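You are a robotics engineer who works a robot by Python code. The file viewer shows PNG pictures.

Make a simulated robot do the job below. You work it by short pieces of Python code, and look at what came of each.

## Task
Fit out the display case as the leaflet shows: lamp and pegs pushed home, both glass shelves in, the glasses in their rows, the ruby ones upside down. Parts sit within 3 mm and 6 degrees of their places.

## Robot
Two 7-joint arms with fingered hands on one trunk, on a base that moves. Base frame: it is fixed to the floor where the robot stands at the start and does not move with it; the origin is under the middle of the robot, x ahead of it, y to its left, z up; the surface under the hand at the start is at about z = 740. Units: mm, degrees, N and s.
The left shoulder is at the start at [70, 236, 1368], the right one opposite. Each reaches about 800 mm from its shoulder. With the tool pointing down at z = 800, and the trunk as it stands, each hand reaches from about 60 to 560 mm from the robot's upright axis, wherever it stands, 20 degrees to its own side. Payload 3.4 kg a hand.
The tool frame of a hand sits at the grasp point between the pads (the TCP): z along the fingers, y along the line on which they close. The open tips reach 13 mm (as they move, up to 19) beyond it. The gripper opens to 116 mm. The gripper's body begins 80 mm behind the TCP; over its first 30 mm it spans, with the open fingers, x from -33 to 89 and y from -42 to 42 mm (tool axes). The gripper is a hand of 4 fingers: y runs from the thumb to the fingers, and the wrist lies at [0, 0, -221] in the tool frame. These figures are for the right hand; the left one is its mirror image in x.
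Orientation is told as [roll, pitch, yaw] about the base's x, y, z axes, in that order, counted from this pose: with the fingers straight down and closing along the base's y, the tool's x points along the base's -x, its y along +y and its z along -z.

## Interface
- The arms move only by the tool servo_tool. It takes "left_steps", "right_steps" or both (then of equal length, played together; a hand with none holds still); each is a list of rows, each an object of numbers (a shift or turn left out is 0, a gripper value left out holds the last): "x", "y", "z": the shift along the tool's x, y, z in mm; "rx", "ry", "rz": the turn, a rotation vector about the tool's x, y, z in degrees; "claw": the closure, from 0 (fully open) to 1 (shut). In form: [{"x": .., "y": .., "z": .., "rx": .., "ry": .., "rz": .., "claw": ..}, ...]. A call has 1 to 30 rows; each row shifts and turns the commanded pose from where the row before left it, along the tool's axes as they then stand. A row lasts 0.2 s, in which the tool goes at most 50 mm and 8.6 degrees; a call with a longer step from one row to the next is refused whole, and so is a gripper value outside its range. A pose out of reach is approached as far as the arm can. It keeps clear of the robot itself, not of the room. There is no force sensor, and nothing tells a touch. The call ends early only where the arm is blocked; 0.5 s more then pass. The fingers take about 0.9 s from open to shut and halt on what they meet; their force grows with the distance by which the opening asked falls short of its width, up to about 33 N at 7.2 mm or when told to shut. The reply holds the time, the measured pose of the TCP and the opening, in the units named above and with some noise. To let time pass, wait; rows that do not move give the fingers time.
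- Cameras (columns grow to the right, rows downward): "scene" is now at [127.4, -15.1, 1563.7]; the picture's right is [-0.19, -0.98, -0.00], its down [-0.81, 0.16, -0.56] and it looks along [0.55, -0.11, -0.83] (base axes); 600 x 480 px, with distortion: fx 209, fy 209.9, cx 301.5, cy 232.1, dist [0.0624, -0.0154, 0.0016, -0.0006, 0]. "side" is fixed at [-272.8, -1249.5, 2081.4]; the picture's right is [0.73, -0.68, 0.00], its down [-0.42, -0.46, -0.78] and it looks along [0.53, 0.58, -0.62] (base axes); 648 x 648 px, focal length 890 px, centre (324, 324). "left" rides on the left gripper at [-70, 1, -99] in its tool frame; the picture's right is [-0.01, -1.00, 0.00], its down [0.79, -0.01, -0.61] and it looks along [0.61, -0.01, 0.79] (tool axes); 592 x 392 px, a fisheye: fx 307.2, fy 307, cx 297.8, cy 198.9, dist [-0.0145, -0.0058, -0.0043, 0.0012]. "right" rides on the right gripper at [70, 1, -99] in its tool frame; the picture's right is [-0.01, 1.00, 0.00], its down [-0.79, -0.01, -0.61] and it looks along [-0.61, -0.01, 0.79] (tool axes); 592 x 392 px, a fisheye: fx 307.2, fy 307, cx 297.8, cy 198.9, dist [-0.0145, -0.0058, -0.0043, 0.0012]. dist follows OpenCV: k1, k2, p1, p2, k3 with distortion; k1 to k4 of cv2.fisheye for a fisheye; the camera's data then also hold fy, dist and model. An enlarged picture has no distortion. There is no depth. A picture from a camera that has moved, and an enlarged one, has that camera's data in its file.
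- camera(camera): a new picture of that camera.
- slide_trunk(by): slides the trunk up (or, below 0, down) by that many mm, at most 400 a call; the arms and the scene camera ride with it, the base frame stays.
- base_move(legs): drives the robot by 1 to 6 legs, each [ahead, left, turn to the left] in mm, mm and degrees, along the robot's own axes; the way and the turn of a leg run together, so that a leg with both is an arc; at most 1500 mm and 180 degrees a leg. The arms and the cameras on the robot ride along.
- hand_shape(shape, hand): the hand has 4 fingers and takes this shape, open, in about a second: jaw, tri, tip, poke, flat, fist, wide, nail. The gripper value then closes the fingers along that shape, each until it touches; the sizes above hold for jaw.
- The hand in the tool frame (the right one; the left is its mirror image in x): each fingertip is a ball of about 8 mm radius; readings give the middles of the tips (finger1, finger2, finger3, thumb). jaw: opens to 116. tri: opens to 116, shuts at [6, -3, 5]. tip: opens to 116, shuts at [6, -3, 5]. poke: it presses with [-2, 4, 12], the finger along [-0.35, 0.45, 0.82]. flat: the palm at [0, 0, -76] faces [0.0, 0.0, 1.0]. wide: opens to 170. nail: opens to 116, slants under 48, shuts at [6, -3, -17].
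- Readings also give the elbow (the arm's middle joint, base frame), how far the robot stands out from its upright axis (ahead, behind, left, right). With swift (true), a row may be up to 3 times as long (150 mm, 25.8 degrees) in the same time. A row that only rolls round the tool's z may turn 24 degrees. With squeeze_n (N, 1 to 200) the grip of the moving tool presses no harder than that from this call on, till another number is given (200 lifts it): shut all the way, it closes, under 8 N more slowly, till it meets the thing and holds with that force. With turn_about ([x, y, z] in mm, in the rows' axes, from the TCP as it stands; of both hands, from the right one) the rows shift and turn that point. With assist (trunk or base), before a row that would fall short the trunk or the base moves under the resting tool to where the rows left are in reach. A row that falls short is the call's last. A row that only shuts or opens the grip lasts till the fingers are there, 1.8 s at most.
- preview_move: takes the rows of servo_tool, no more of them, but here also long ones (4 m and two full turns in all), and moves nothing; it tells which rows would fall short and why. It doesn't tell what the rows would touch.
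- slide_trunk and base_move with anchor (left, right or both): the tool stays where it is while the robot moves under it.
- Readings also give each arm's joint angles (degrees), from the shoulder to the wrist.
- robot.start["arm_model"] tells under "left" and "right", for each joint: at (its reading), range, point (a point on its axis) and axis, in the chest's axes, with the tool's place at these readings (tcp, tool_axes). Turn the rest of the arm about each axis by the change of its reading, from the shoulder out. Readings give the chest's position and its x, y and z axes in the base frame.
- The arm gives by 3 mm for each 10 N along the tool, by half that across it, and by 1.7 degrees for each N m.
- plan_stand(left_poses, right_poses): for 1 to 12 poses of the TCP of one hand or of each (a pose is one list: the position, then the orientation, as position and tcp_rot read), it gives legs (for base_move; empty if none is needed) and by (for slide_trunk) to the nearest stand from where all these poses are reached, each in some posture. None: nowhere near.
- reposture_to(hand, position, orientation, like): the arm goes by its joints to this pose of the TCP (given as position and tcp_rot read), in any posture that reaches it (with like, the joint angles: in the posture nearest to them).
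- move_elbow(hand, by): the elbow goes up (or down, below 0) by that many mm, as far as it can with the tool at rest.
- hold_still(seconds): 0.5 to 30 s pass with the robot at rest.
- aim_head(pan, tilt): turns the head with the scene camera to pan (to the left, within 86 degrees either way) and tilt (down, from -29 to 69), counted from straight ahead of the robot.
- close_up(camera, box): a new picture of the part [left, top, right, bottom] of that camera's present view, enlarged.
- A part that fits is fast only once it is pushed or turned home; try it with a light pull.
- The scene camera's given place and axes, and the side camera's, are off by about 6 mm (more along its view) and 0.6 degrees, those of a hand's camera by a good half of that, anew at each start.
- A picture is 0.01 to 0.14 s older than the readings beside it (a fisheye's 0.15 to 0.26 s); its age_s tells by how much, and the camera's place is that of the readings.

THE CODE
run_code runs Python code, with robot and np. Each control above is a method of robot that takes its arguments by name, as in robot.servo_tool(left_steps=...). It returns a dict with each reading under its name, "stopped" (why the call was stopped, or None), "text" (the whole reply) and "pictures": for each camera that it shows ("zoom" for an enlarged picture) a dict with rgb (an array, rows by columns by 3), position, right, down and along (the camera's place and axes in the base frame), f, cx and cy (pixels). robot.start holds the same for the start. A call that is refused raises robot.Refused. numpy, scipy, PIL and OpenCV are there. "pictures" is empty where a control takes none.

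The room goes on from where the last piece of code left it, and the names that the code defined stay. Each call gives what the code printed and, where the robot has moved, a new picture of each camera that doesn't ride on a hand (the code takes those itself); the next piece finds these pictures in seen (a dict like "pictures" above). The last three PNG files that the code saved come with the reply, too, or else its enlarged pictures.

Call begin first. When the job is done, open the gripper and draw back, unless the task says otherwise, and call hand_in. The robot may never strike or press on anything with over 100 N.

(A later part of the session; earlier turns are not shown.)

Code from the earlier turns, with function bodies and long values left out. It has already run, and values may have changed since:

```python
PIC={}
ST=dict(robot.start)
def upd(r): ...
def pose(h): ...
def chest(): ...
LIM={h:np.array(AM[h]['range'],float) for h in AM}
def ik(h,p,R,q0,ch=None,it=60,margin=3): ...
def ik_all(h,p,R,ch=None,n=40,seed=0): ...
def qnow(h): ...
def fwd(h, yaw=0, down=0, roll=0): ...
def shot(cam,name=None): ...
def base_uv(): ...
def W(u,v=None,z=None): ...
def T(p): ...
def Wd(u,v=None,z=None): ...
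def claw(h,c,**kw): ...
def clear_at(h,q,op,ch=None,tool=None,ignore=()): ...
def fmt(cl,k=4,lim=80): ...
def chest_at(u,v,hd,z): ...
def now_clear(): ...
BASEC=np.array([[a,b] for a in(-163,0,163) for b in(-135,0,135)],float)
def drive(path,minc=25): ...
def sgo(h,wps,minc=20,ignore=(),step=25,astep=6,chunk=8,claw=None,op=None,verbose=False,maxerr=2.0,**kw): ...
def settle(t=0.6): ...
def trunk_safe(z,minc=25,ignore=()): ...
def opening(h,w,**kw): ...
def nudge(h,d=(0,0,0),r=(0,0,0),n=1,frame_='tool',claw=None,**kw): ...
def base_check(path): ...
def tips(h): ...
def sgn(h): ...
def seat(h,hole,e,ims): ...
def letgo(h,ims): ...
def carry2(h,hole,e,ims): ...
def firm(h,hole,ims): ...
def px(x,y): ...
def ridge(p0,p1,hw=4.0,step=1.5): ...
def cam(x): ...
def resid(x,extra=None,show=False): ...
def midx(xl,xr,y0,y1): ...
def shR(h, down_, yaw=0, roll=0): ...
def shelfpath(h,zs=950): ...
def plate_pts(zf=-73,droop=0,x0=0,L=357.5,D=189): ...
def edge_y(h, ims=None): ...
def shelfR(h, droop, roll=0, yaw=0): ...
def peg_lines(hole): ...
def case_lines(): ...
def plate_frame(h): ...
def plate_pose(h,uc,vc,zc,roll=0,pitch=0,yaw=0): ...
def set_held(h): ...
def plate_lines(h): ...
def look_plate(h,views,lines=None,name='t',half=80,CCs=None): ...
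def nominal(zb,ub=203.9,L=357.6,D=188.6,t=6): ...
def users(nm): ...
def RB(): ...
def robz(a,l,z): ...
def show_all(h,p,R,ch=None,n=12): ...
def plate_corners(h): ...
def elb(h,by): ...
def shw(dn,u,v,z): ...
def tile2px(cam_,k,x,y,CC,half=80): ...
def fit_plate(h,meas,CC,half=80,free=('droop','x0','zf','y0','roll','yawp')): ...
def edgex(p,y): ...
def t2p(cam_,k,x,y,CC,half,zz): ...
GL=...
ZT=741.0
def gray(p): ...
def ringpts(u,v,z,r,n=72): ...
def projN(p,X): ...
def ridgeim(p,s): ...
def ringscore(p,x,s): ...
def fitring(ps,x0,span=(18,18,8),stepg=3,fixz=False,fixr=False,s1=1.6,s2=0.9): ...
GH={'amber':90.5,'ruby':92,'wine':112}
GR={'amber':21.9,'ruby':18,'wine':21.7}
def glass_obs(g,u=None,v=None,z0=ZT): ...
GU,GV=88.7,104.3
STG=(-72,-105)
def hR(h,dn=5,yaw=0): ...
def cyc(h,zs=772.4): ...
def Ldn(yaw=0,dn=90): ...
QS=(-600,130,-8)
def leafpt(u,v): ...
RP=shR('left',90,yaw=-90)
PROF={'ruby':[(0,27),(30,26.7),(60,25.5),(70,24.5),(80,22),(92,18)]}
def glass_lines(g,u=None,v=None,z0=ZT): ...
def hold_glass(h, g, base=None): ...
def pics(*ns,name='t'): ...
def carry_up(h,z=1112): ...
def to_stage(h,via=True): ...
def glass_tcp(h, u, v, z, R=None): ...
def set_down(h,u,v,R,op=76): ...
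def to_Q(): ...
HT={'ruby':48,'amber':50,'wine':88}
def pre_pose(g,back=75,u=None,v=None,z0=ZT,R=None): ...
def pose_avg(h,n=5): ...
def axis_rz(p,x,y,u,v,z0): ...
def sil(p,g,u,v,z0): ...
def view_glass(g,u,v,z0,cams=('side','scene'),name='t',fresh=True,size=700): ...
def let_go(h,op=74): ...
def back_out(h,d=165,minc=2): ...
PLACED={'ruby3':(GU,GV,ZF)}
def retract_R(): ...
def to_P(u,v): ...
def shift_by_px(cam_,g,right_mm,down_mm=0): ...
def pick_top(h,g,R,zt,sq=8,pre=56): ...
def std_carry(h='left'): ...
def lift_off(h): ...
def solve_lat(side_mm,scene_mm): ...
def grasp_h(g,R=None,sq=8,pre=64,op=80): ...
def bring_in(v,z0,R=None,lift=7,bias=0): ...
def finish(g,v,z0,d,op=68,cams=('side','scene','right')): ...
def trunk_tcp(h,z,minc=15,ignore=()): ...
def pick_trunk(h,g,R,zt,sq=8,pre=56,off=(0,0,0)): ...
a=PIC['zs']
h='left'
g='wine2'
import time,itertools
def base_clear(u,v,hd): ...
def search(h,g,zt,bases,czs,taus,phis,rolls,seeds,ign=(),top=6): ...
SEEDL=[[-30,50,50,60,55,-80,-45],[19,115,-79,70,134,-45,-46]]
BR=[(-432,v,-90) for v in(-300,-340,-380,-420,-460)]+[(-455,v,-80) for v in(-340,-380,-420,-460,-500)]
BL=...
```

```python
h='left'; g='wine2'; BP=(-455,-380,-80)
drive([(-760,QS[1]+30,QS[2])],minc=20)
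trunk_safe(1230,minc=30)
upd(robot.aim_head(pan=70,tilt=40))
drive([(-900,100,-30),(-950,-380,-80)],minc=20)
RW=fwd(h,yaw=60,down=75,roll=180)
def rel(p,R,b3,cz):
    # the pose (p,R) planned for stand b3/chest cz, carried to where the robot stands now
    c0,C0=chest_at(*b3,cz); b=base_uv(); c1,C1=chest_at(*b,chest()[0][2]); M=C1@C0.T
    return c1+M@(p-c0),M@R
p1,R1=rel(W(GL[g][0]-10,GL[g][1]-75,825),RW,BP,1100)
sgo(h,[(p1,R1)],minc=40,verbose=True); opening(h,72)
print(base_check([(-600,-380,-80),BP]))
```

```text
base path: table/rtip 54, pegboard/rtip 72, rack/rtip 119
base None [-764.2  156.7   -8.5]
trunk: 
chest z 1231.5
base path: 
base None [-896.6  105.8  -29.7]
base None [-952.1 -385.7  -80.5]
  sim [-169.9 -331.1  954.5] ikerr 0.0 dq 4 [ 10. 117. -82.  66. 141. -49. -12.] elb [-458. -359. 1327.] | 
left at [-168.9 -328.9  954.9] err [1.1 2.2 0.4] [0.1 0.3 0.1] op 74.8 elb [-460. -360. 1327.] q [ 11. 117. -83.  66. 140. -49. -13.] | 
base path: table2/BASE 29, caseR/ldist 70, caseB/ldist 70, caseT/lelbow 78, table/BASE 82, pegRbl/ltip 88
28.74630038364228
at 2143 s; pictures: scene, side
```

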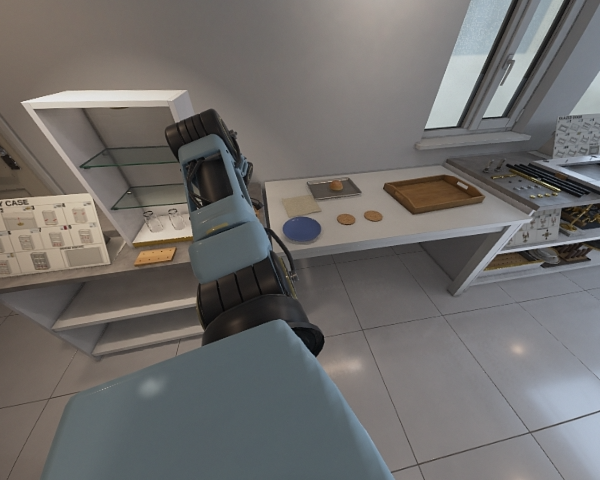

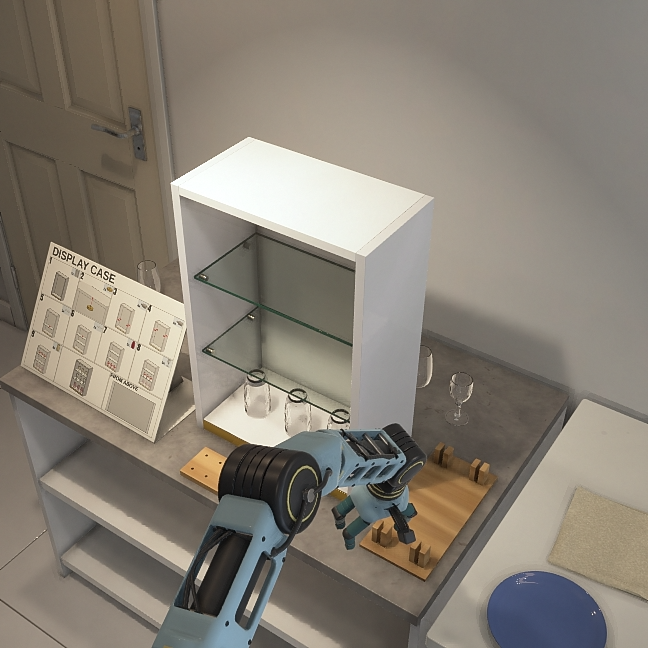

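```python
drive([(-600,-380,-80),(-458,-380,-80)],minc=25)
def top_pose(g,zt,R,back=0): return W(*GL[g],zt)-R[:,2]*(4+back),R
ZW=ZT+80
sgo(h,[(top_pose(g,ZW,RW,75)[0]+[0,0,60],RW)],minc=25,verbose=True)
trunk_safe(chest()[0][2]-60,minc=20)
settle(0.5); now_clear(); p=shot(h,'l3')
x,sc=fitring([p],[*GL[g],ZT+112.5,21.7],span=(8,8,0),stepg=1.5,fixz=True,fixr=True); print(x.round(1),sc)
view_glass(g,*x[:2],ZT,cams=('left','side'),size=600)
```

```text
base path: table2/BASE 32, caseR/ldist 70, caseB/ldist 70, caseT/lelbow 78, table/BASE 85, pegRbl/ltip 88
base None [-604.6 -379.8  -80.4]
base None [-458.5 -377.5  -80.3]
  sim [ 326.4 -260.7  957.3] ikerr 0.0 dq 4 [ 18. 119. -95.  65. 146. -47. -21.] elb [  36. -329. 1327.] | caseR/knuckle 58, caseB/knuckle 58, caseT/elbow 59
left at [ 325.6 -263.3  959.1] err [-0.8 -2.7  1.8] [-0.1 -0.4 -0. ] op 71.4 elb [  31. -326. 1325.] q [ 22. 119. -96.  65. 142. -48. -20.] | caseR/elbow 51, caseT/elbow 51, caseB/knuckle 59
trunk: wine2/ltip 40, caseR/lelbow 51, caseT/lelbow 51, caseB/lknuckle 59
chest z 1169.9
left wine2/tip 39, caseR/elbow 51, caseT/elbow 58, caseB/knuckle 58
right 
[ 340.2 -247.3  853.5   21.7] [0.239]
left px/mm in tile 5.0 right is (u,v) [-0.9  0.5]
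side px/mm in tile 4.7 right is (u,v) [ 0.6 -0.8]
at 2151 s; pictures: scene, side, l3.png, t.png
```

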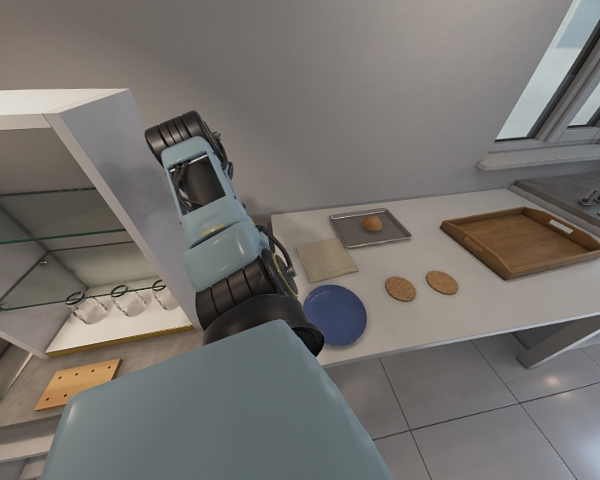

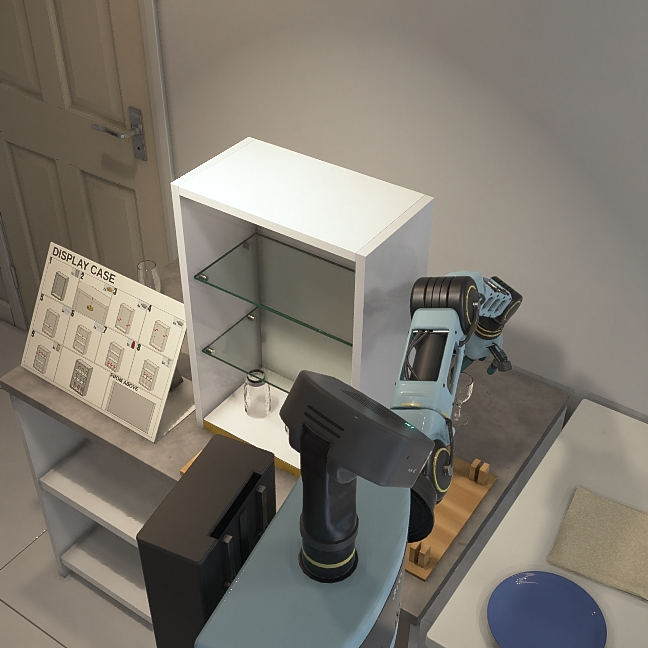

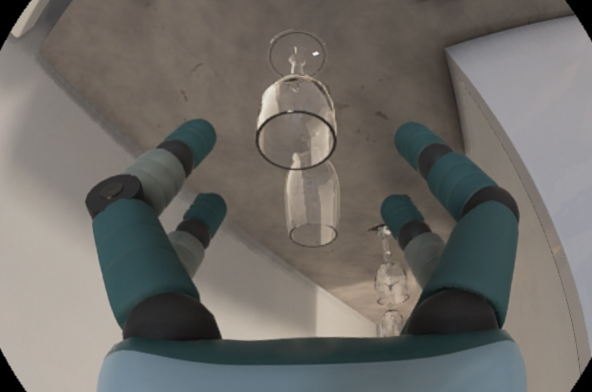

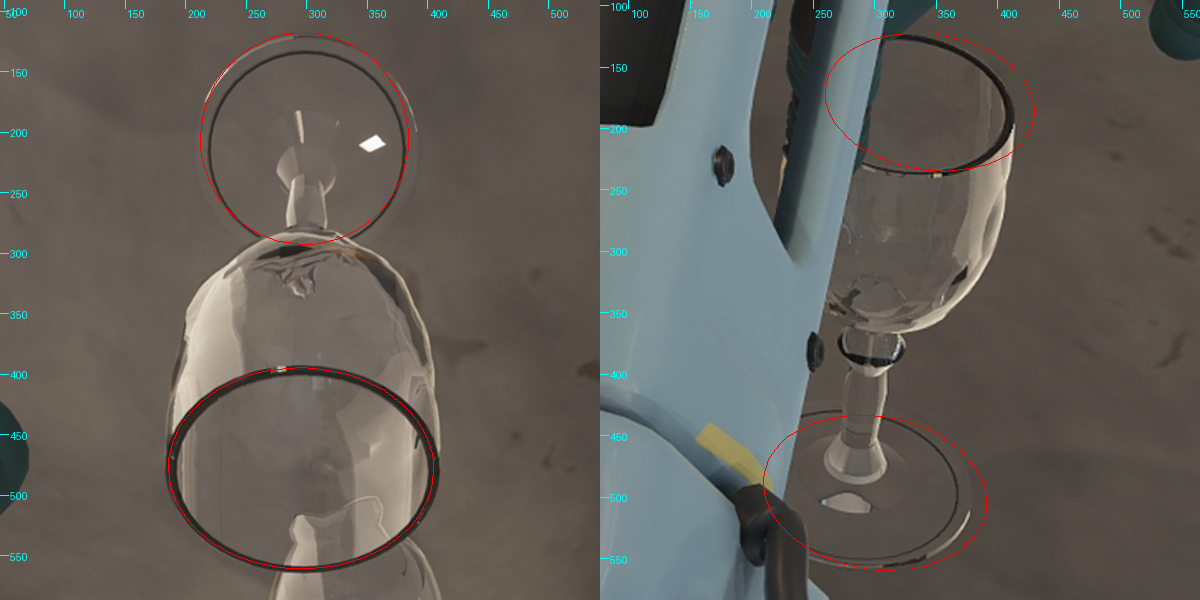

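```python
def refit(h,g,span=8):
    settle(0.5); p=shot(h,'l3')
    x,sc=fitring([p],[*GL[g],ZT+GH[g[:-1]],GR[g[:-1]]],span=(span,span,0),stepg=1.5,fixz=True,fixr=True); print('fit',x.round(1),sc)
    if sc[0]<0.08: raise RuntimeError('poor fit')
    GL[g]=[float(x[0]),float(x[1])]; glass_obs(g)
def pick_lean(h,g,R,zt,sq=7,pre=50,minc=12):
    sgo(h,[top_pose(g,zt,R,45)],minc=5,step=10)
    refit(h,g,6)
    sgo(h,[top_pose(g,zt,R,0)],minc=minc,step=7,ignore=(g,))
    settle(0.5); shot(h,'l4')
    opening(h,pre,squeeze_n=sq); claw(h,1,squeeze_n=sq); settle(0.5)
    print(T(pose(h)[0]),tips(h).round(1).tolist(),ST[h+'_opening']); shot(h,'l5')
    hold_glass(h,g); P_,R_=pose(h)
    sgo(h,[(P_+[0,0,14],R)],minc=-3,step=4)
    trunk_tcp(h,zt+60,minc=8)
    settle(0.5); shot(h,'l6'); print(ST[h+'_opening']); pics('l4','l5','l6')
GL[g]=[float(x[0]),float(x[1])]; glass_obs(g)
pick_lean(h,g,RW,ZW)
```

```text
left at [ 333.  -259.5  868.6] err [-0.8 -1.2  0.3] [0.1 0.4 0.1] op 71.4 elb [  43. -328. 1238.] q [  25.  112. -100.   58.  144.  -48.  -22.] | wine2/tip 14, caseR/elbow 55
fit [ 340.  -247.8  853.5   21.7] [0.187]
left at [ 341.3 -248.3  825.6] err [1.8 0.4 0.7] [-0.1 -0.2  0. ] op 71.4 elb [  51. -330. 1197.] q [  35.  104. -113.   49.  148.  -46.  -25.] | caseR/forearm 57, caseB/forearm 57
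[ 340.1 -248.6  825.7] [[-18.7, 18.6, 4.3], [19.1, 20.1, 3.8], [19.3, -21.3, 4.4], [-19.0, -19.5, 3.9]] 25.3
left at [ 339.5 -249.5  839.5] err [-0.5 -0.9 -0.2] [-0.  -0.2  0. ] op 26.1 elb [  49. -328. 1208.] q [  34.  106. -110.   51.  146.  -47.  -24.] | table/HELD 13, caseR/elbow 55, caseB/forearm 56
trunk: table/lHELD 13, caseR/lelbow 55, caseB/lforearm 56, caseT/lelbow 68
chest z 1208.1
26.1
at 2161 s; pictures: scene, side, l5.png, l6.png, t.png
```

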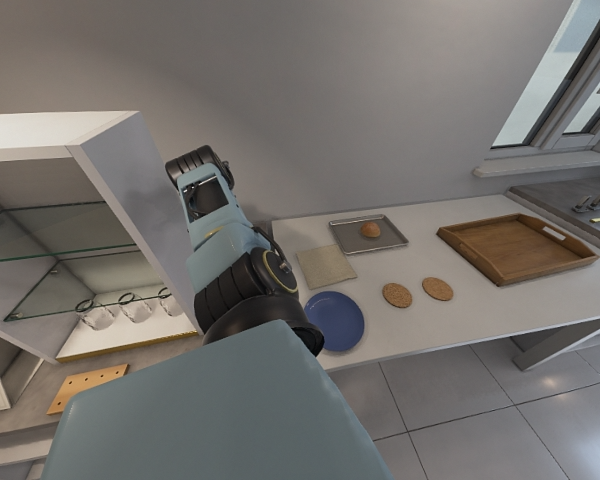

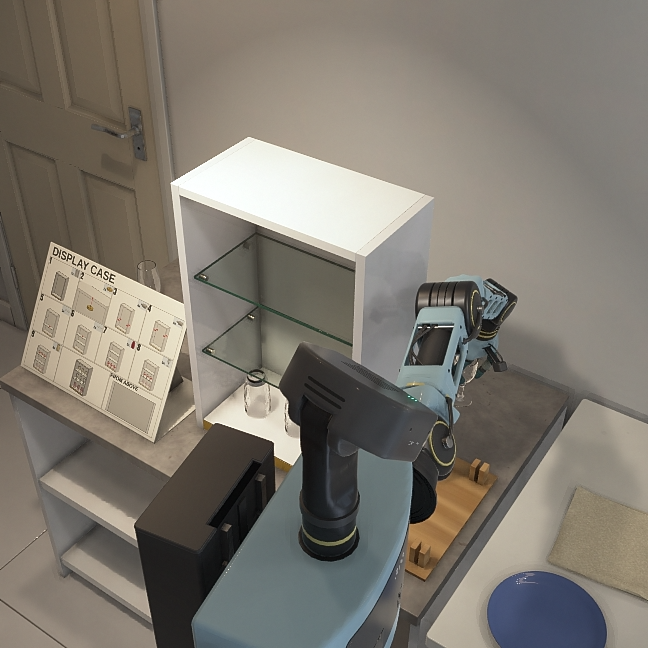

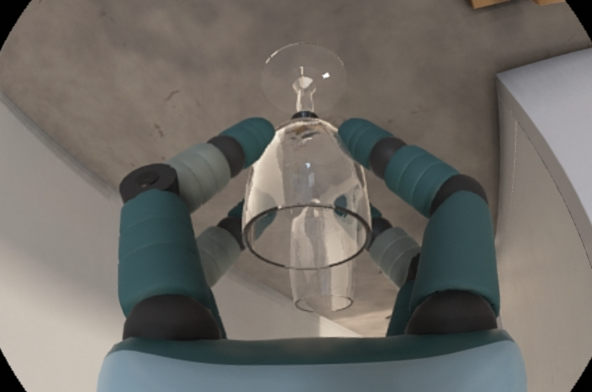

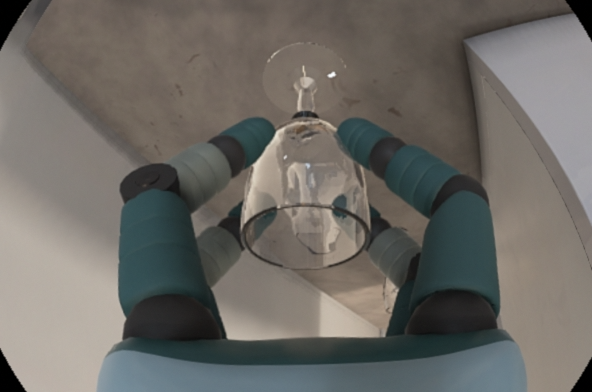

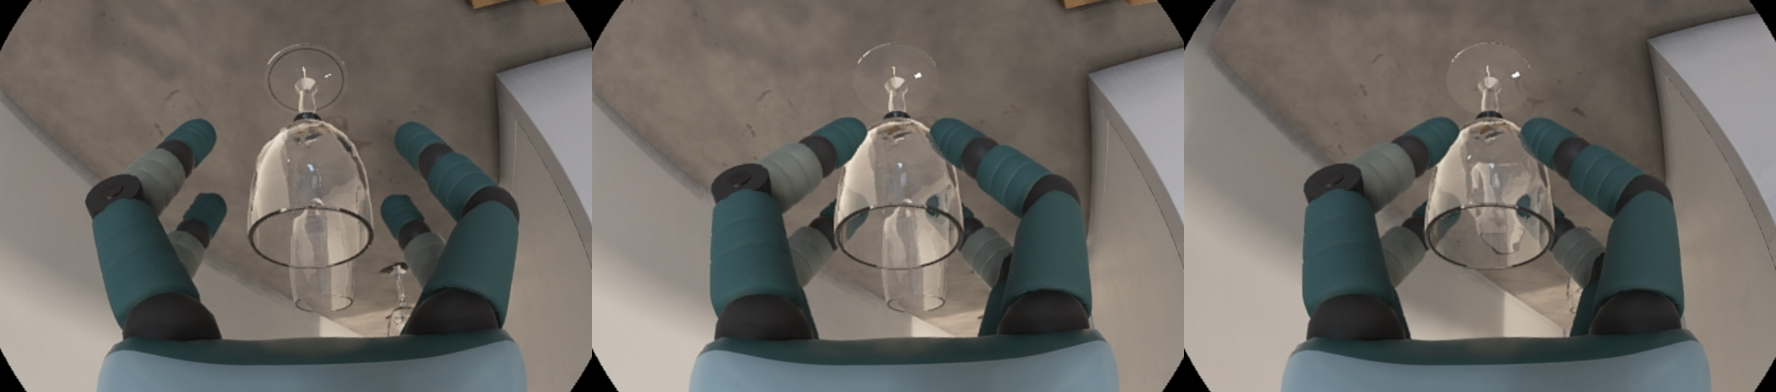

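```python
trunk_safe(1310,minc=15)
P_,R_=pose(h); sgo(h,[(P_+Wd([-15,-75,20]),RW)],minc=25,step=12)
drive([(-700,-380,-80),(-950,-380,-80),(-950,-200,-90)],minc=25)
RS=fwd(h,yaw=0,down=75,roll=180)
cz=chest()[0][2]
sgo(h,[(robz(181,654,cz-300),RS)],minc=30,step=15,astep=4,verbose=True)
def to_stage2(h):
    t=T(pose(h)[0]); b=base_uv(); du,dv=t[0]-b[0],t[1]-b[1]
    drive([(-170-du,STG[1]-dv,-90),(STG[0]-15-du,STG[1]-dv,-90)],minc=22)
to_stage2(h); settle(0.5); shot(h,'l7'); pics('l6','l7')
```

```text
trunk: caseR/lelbow 53, caseT/lelbow 53, table/lHELD 54, caseB/lforearm 56
chest z 1313.2
left at [ 324.4 -322.8 1002.1] err [0.3 0.4 1. ] [-0.  -0.2  0. ] op 24.9 elb [  40. -333. 1385.] q [ 25. 112. -89.  66. 128. -49.  -5.] | 
base path: table2/BASE 33, caseR/lelbow 73, caseT/lelbow 73, caseB/lknuckle 81, table/BASE 85, pegRfu/lbox 111
base None [-697.6 -382.5  -80. ]
base None [-945.8 -381.9  -80.2]
base None [-945.9 -198.4  -89.7]
  sim [-291.1 -376.5 1014.3] ikerr 0.0 dq 6 [ 20. 129. -77. 108. 102. -32. -14.] elb [-479. -221. 1455.] | 
left at [-293.5 -376.  1014.7] err [-2.4  0.5  0.4] [-0.3  0.  -0.2] op 25.5 elb [-485. -220. 1456.] q [ 22. 129. -78. 108. 102. -32. -14.] | 
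base path: caseR/lknuckle 68, shelf2/lbox 70, shelf1/lHELD 74, pegRfu/lbox 98, pegRfl/lHELD 99, caseT/lwrist 112
base None [-823.1   68.1  -89.6]
base None [-741.8   73.8  -89.7]
at 2183 s; pictures: scene, side, l7.png, t.png
```

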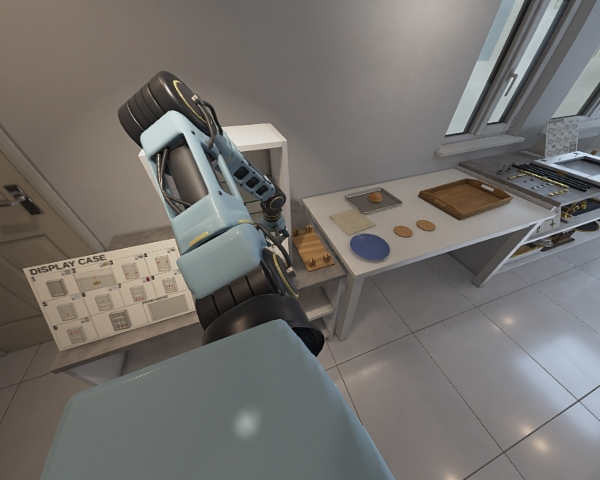

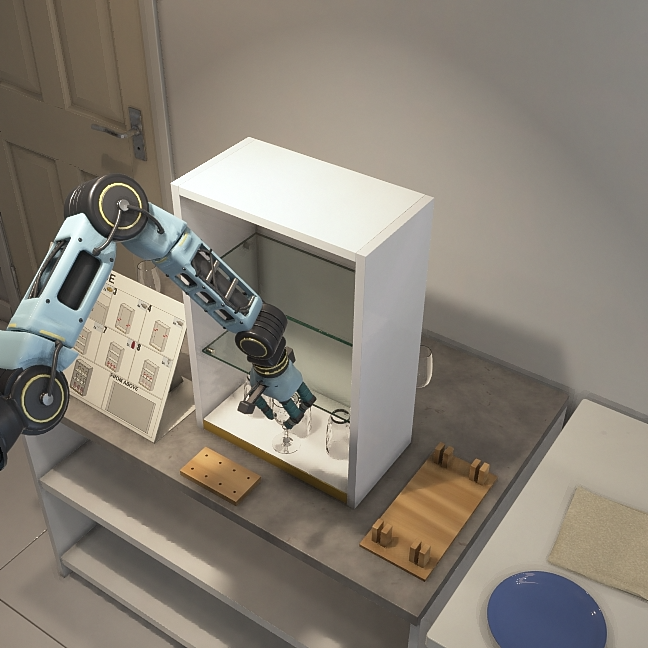

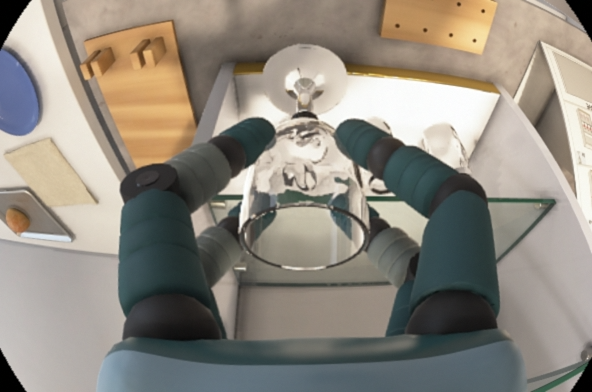

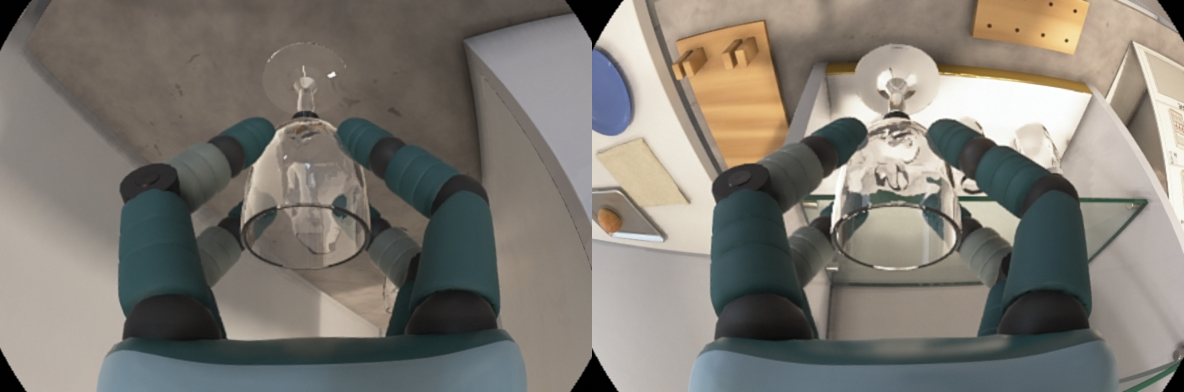

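```python
def lift_off2(h,d=70):
    P_,R_=pose(h); sgo(h,[(P_-R_[:,2]*d,R_),(P_-R_[:,2]*d+[0,0,20],R_)],minc=2,step=12); settle(0.5); shot(h,'d2'); pics('d0','d1','d2',name='t0')
set_down(h,*STG,RS,op=70); lift_off2(h)
to_Q(); drive([QS],minc=20); trunk_safe(1105,minc=20)
def measure(g,u,v,z0,span=5,size=600,show=True,cams=('side','scene')):
    view_glass(g,u,v,z0,cams=cams,size=size)
    ps=[PIC['z'+c_] for c_ in cams]
    x,sc=fitring(ps,[u,v,z0+GH[g[:-1]],GR[g[:-1]]],span=(span,span,4),stepg=1,fixr=True,s1=2.5,s2=1.5)
    print('rim centre',x[:2].round(1),'base z',round(x[2]-GH[g[:-1]],1),sc)
    view_glass(g,x[0],x[1],x[2]-GH[g[:-1]],cams=cams,fresh=False,size=size)
    return np.r_[x[:2],x[2]-GH[g[:-1]]]
m=measure(g,*GL[g],ZT)
```

```text
trunk: table/lHELD 39, caseF/lHELD 61, caseR/lknuckle 71, shelf2/lbox 73
chest z 1164.3
left at [ -73.5 -104.4  838.8] err [-0.8  1.1  1.1] [-0.1  0.3 -0. ] op 25.5 elb [-260.   47. 1284.] q [ 21. 123. -79. 103. 101. -31. -15.] | table/HELD 12, caseF/HELD 48, caseR/knuckle 59
left at [ -71.8 -107.2  826. ] err [ 0.9 -1.7  1. ] [ 0.2 -0.2 -0. ] op 25.5 elb [-259.   40. 1277.] q [ 19. 121. -79. 102.  98. -30. -11.] | table/HELD -1, caseF/HELD 46, caseR/knuckle 56
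base [ -70.8 -106.6  741.3]
left at [ -90.5 -106.   912.1] err [-0.1  1.1 -1.8] [0. 0. 0.] op 68.1 elb [-297.   74. 1330.] q [ 25. 136. -75. 111. 106. -39. -18.] | wine2/tip 48
base path: wine2/ltip 49, caseR/ltip 70, shelf1/ldist 82, pegRfl/ldist 93, shelf2/lbox 115, pegRfu/lbox 129
base None [-900.1   75.1  -89.9]
base None [-899.2  168.    -7.6]
base None [-629.3  131.1   -7. ]
base path: wine2/rtip 66, table/rtip 137, pegboard/rtip 138, rack/rtip 147
base None [-596.2  130.4   -8.1]
trunk: wine2/rtip 60, table/rtip 76
chest z 1104.2
side px/mm in tile 4.9 right is (u,v) [ 0.6 -0.8]
scene px/mm in tile 5.0 right is (u,v) [-0.3 -0.9]
rim centre [ -71.1 -105.1] base z 740.7 [0.279, 0.287]
side px/mm in tile 4.9 right is (u,v) [ 0.6 -0.8]
scene px/mm in tile 5.0 right is (u,v) [-0.3 -0.9]
at 2208 s; pictures: scene, side, d2.png, t0.png, t.png
```

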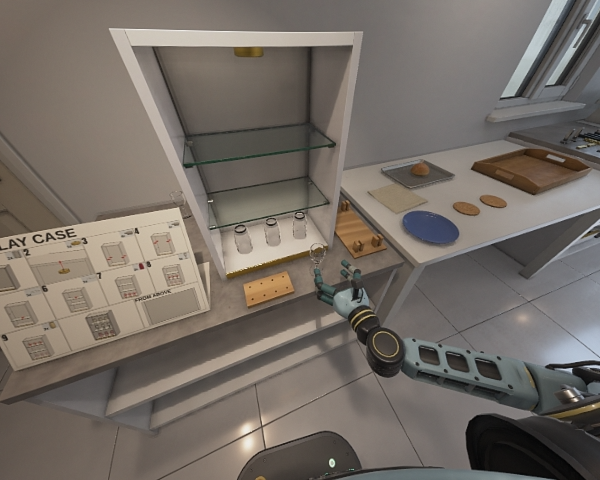

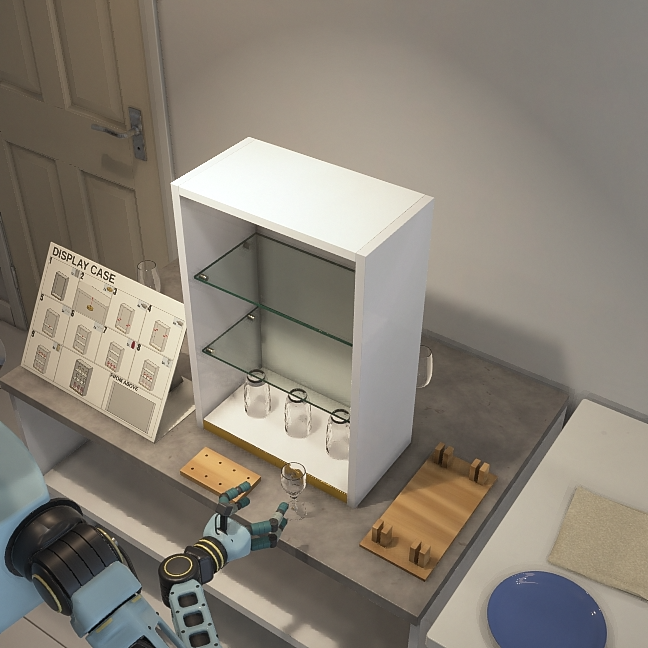

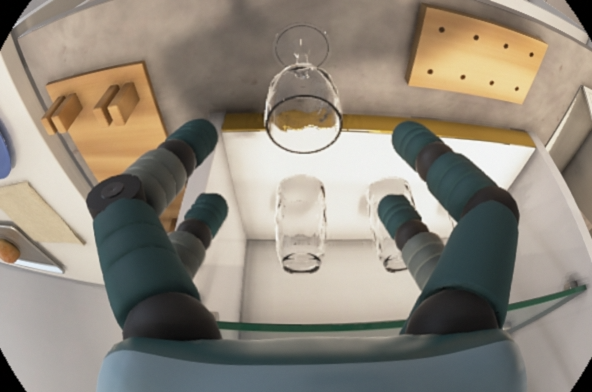

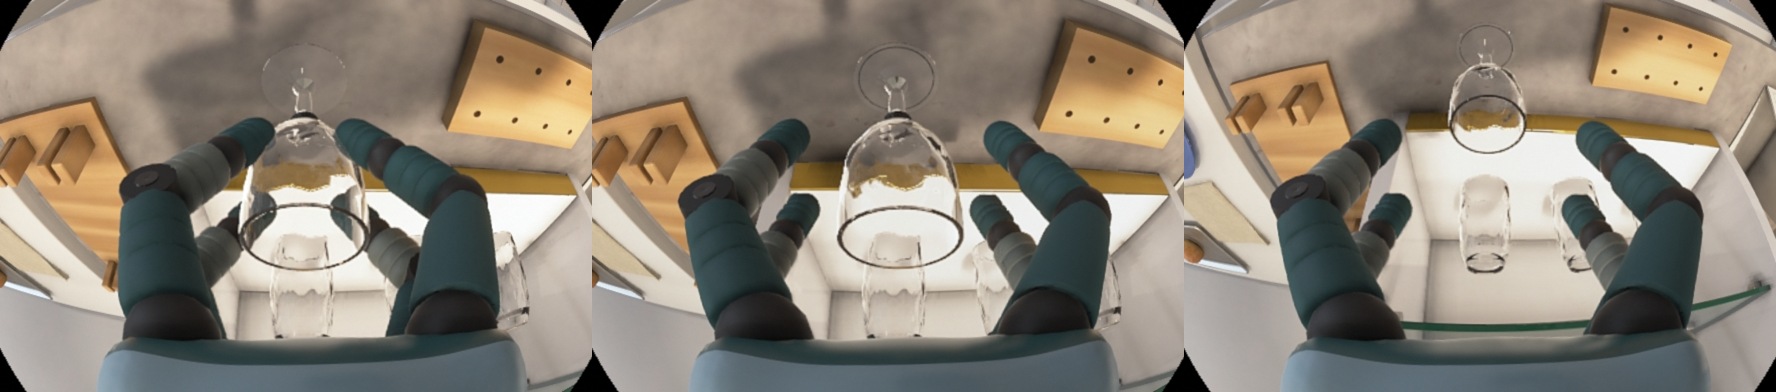

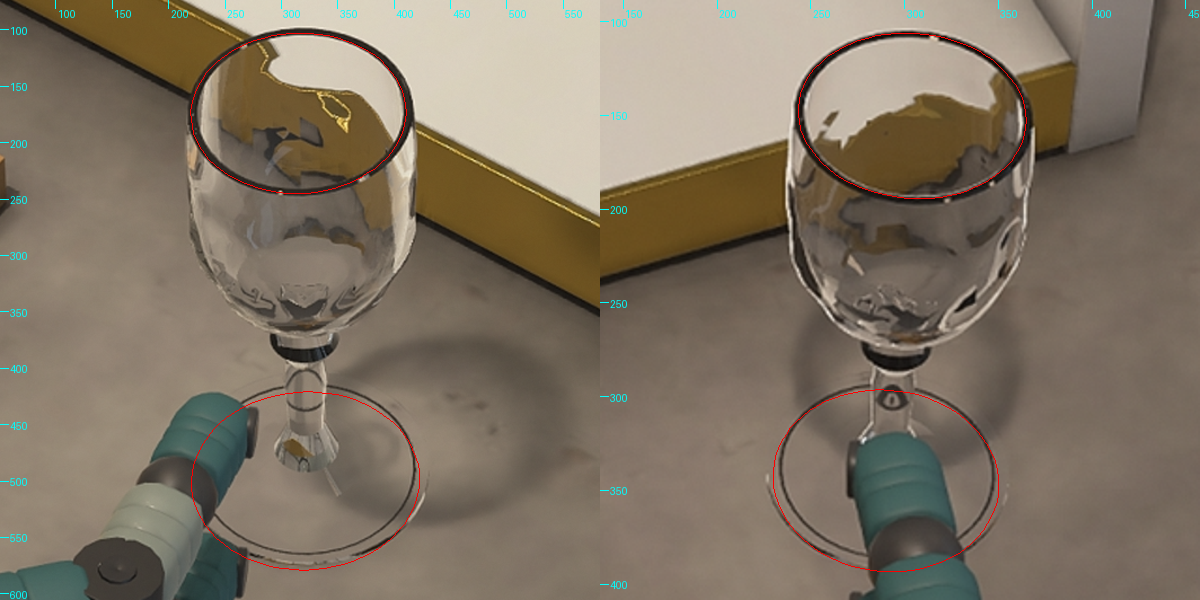

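```python
GL[g]=[float(m[0]),float(m[1])]; glass_obs(g)
HT['wine']=84; RHW=hR('right',0); Z1=950.7; Z2=1129.3
h='right'; grasp_h(g,R=RHW,sq=7,pre=56,op=74); b=bring_in(GV,Z1,R=RHW,lift=8)
pics('r2','r3','r4',name='t0'); m=measure(g,*b)
```

```text
right at [-144.6 -105.9  824.2] err [-0.  -0.7 -0.8] [0.2 0.1 0.3] op 73.0 elb [-565. -317.  920.] q [  3.  52. -54. 119. 110.  51.  18.] | wine2/tip 47, table/dist 54
right at [ -74.  -106.   825.5] err [ 0.6 -0.9  0.5] [-0.   0.  -0.3] op 73.0 elb [-525. -291.  896.] q [ 12.  44. -52. 108. 116.  44.  14.] | table/box 40, pegboard/knuckle 56
[ -73.9 -105.8  825.5] [[18.7, 27.6, 5.2], [-19.0, 23.0, 5.0], [-18.4, -23.3, 4.8], [18.9, -26.3, 4.0]] 36.2
{'g': 'wine2', 'b': array([-84.5,  -0.3,   3. ]), 'ax': array([ 1.,  0., -0.])}
right at [ -74.1 -105.   838.7] err [-0.2  0.9 -0.8] [-0.2 -0.2  0.2] op 36.2 elb [-524. -295.  904.] q [ 12.  45. -52. 111. 118.  43.  12.] | table/HELD 12, caseF/HELD 46
right at [ -74.5 -103.8  867.6] err [-0.6  1.6 -1.3] [-0.   0.1  0.3] op 36.2 elb [-523. -308.  913.] q [ 14.  47. -50. 116. 126.  45.   5.] | table/HELD 41, caseF/HELD 49
trunk: table/rHELD 41, caseF/rHELD 49, shelf1/rHELD 62, caseR/rtip 77
chest z 1282.0
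right at [  87.5  103.6 1043.9] err [ 1.7 -0.5  0.7] [-0.   0.1 -0. ] op 35.5 elb [-368.  -90. 1092.] q [ 41.  -6. -58.  58. 117.  42.   5.] | shelf1/HELD 9, shelf2/cam 16, caseL/knuckle 16
model base [ 90.1 103.9 959.4]
side px/mm in tile 4.6 right is (u,v) [ 0.6 -0.8]
scene px/mm in tile 4.7 right is (u,v) [-0.3 -0.9]
rim centre [ 88.9 101.8] base z 957.9 [0.08, 0.202]
side px/mm in tile 4.6 right is (u,v) [ 0.6 -0.8]
scene px/mm in tile 4.7 right is (u,v) [-0.3 -0.9]
at 2230 s; pictures: scene, side, r4.png, t0.png, t.png
```

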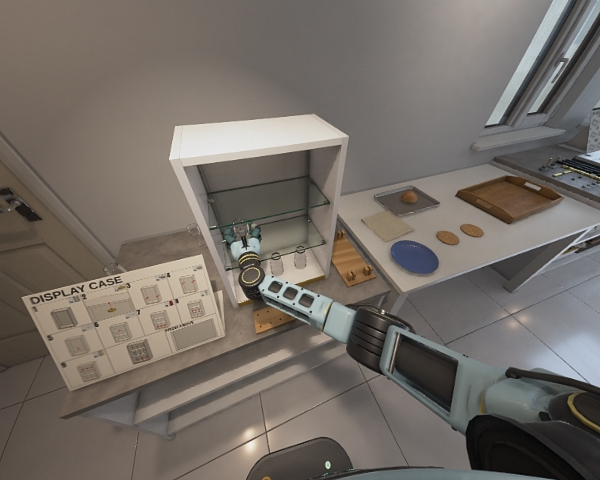

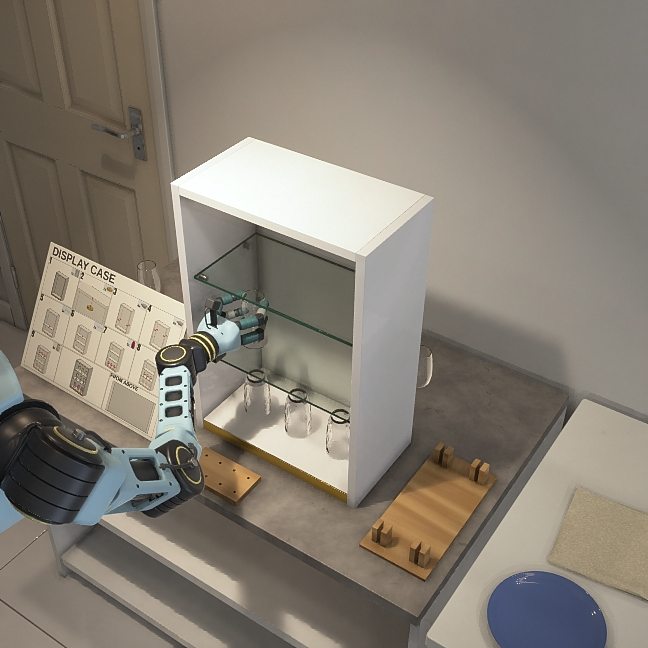

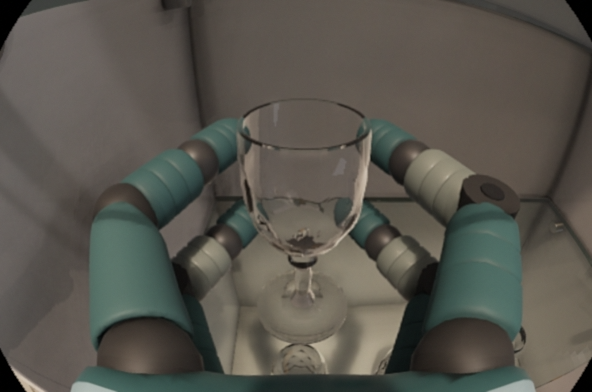

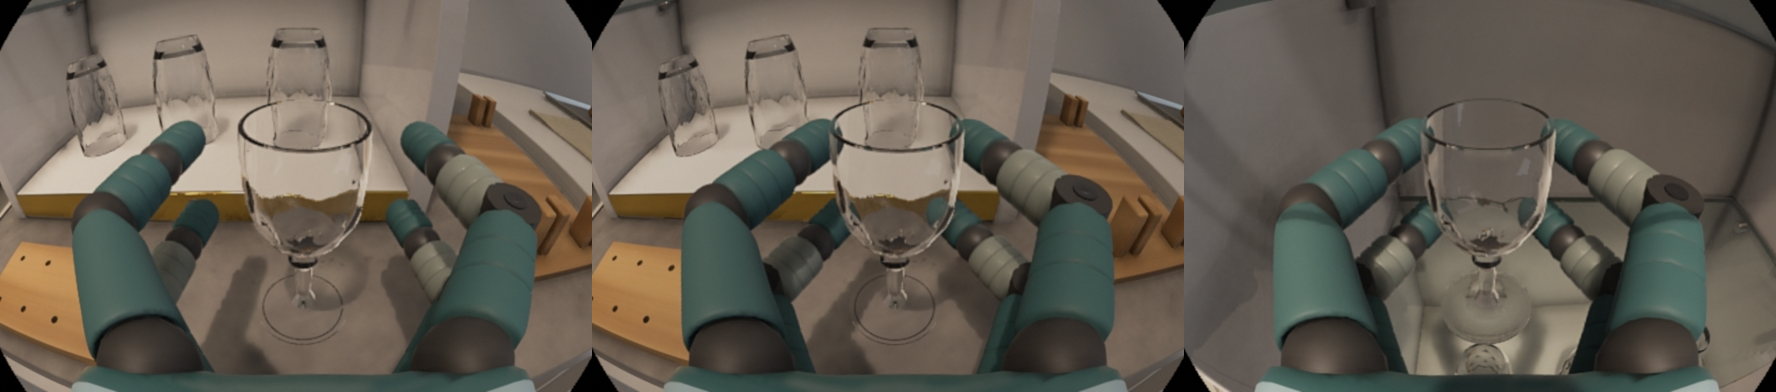

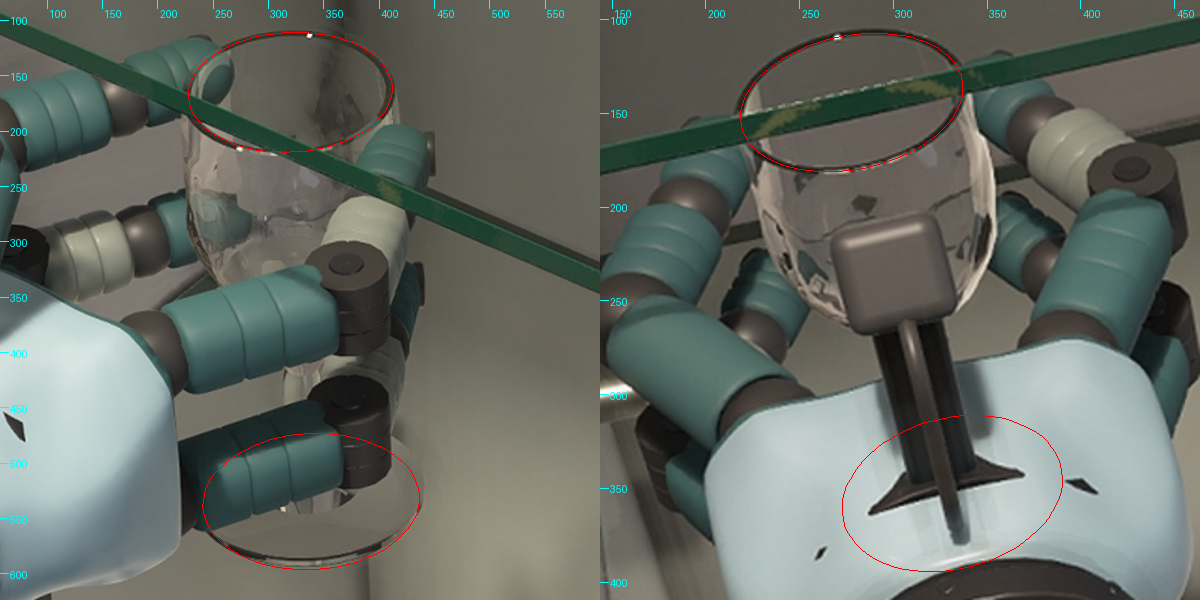

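```python
print(nudge(h,(GU-m[0],GV-m[1],Z1+1.5-m[2]),frame_='case',n=3)); settle(0.5)
m=measure(g,GU,GV,Z1+1.5)
```

```text
[-0.7  2.2 -5.7]
side px/mm in tile 4.6 right is (u,v) [ 0.6 -0.8]
scene px/mm in tile 4.7 right is (u,v) [-0.3 -0.9]
rim centre [ 87.9 103.1] base z 952.5 [0.108, 0.161]
side px/mm in tile 4.6 right is (u,v) [ 0.6 -0.8]
scene px/mm in tile 4.7 right is (u,v) [-0.3 -0.9]
at 2232 s; pictures: scene, side, t.png
```

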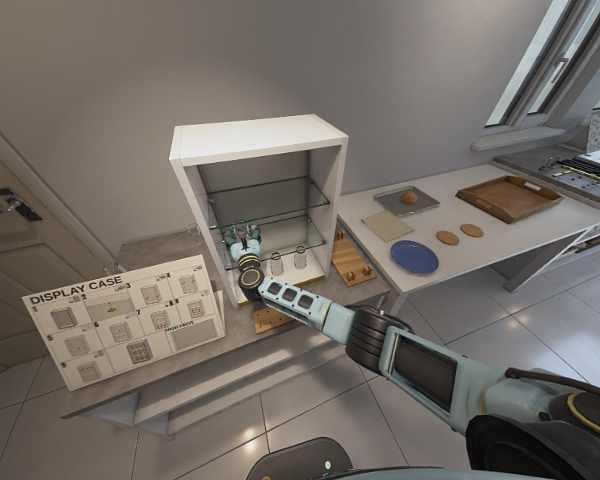

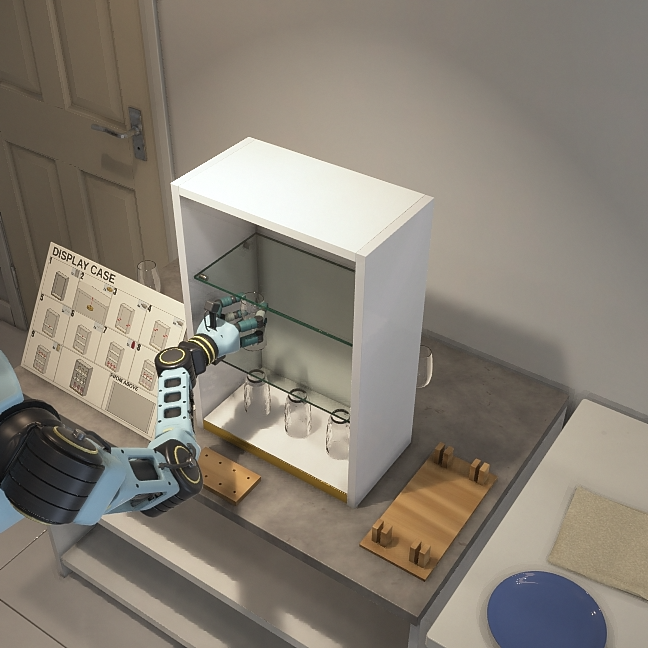

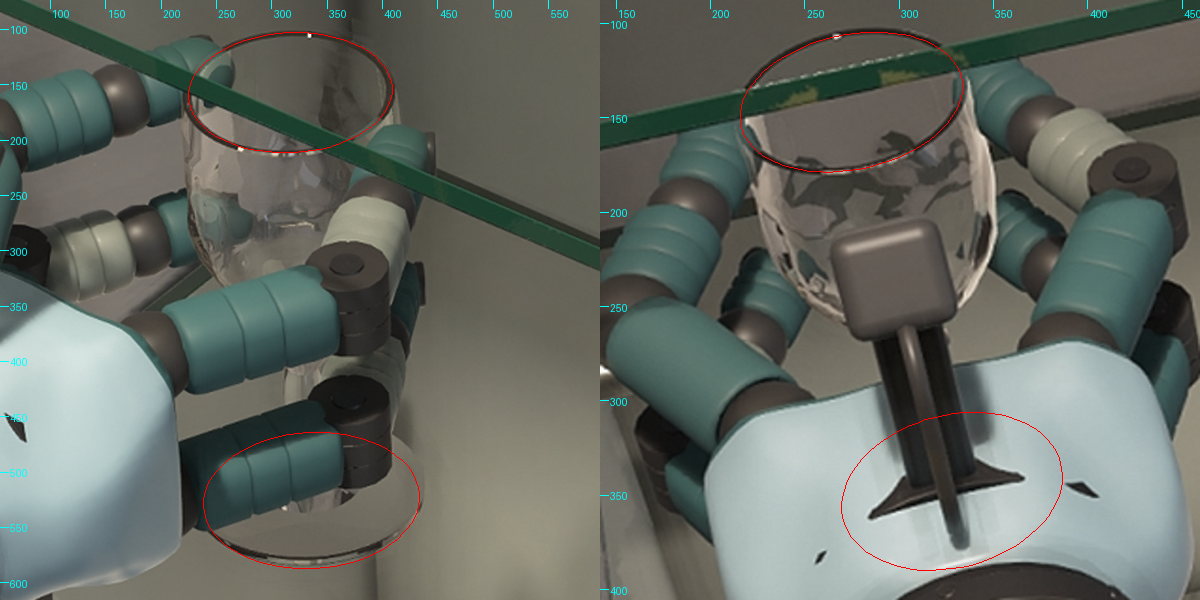

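```python
def finish2(g,v,z0,m,op=62,extra=-0.9):
    h='right'
    print(nudge(h,(GU-m[0],v-m[1],z0+extra-m[2]),frame_='case',n=2)); settle(0.5); shot(h,'r5')
    let_go(h,op); settle(0.5); shot(h,'r6'); now_clear()
    back_out(h); glass_obs(g,GU,v,z0); settle(0.5); shot(h,'r7')
    pics('r5','r6','r7',name='t0')
    m=measure(g,GU,v,z0); PLACED[g]=tuple(m); print('off',(m-[GU,v,z0]).round(1)); return m
m=finish2(g,GV,Z1,m)
```

```text
[ 0.3  2.5 -3.3]
left 
right caseL/knuckle 6, shelf2/cam 19, shelf1/box 38, pegLfu/knuckle 45
right at [ -78.1  107.4 1041.7] err [-0.2 -0.9  0.9] [-0.  -0.  -0.1] op 61.9 elb [-464. -150. 1028.] q [ 19.  10. -66. 100. 117.  60.  -9.] | 
side px/mm in tile 4.6 right is (u,v) [ 0.6 -0.8]
scene px/mm in tile 4.7 right is (u,v) [-0.3 -0.9]
rim centre [ 88.9 104.2] base z 949.7 [0.148, 0.213]
side px/mm in tile 4.6 right is (u,v) [ 0.6 -0.8]
scene px/mm in tile 4.7 right is (u,v) [-0.3 -0.9]
off [ 0.2 -0.1 -1. ]
at 2241 s; pictures: scene, side, r7.png, t0.png, t.png
```

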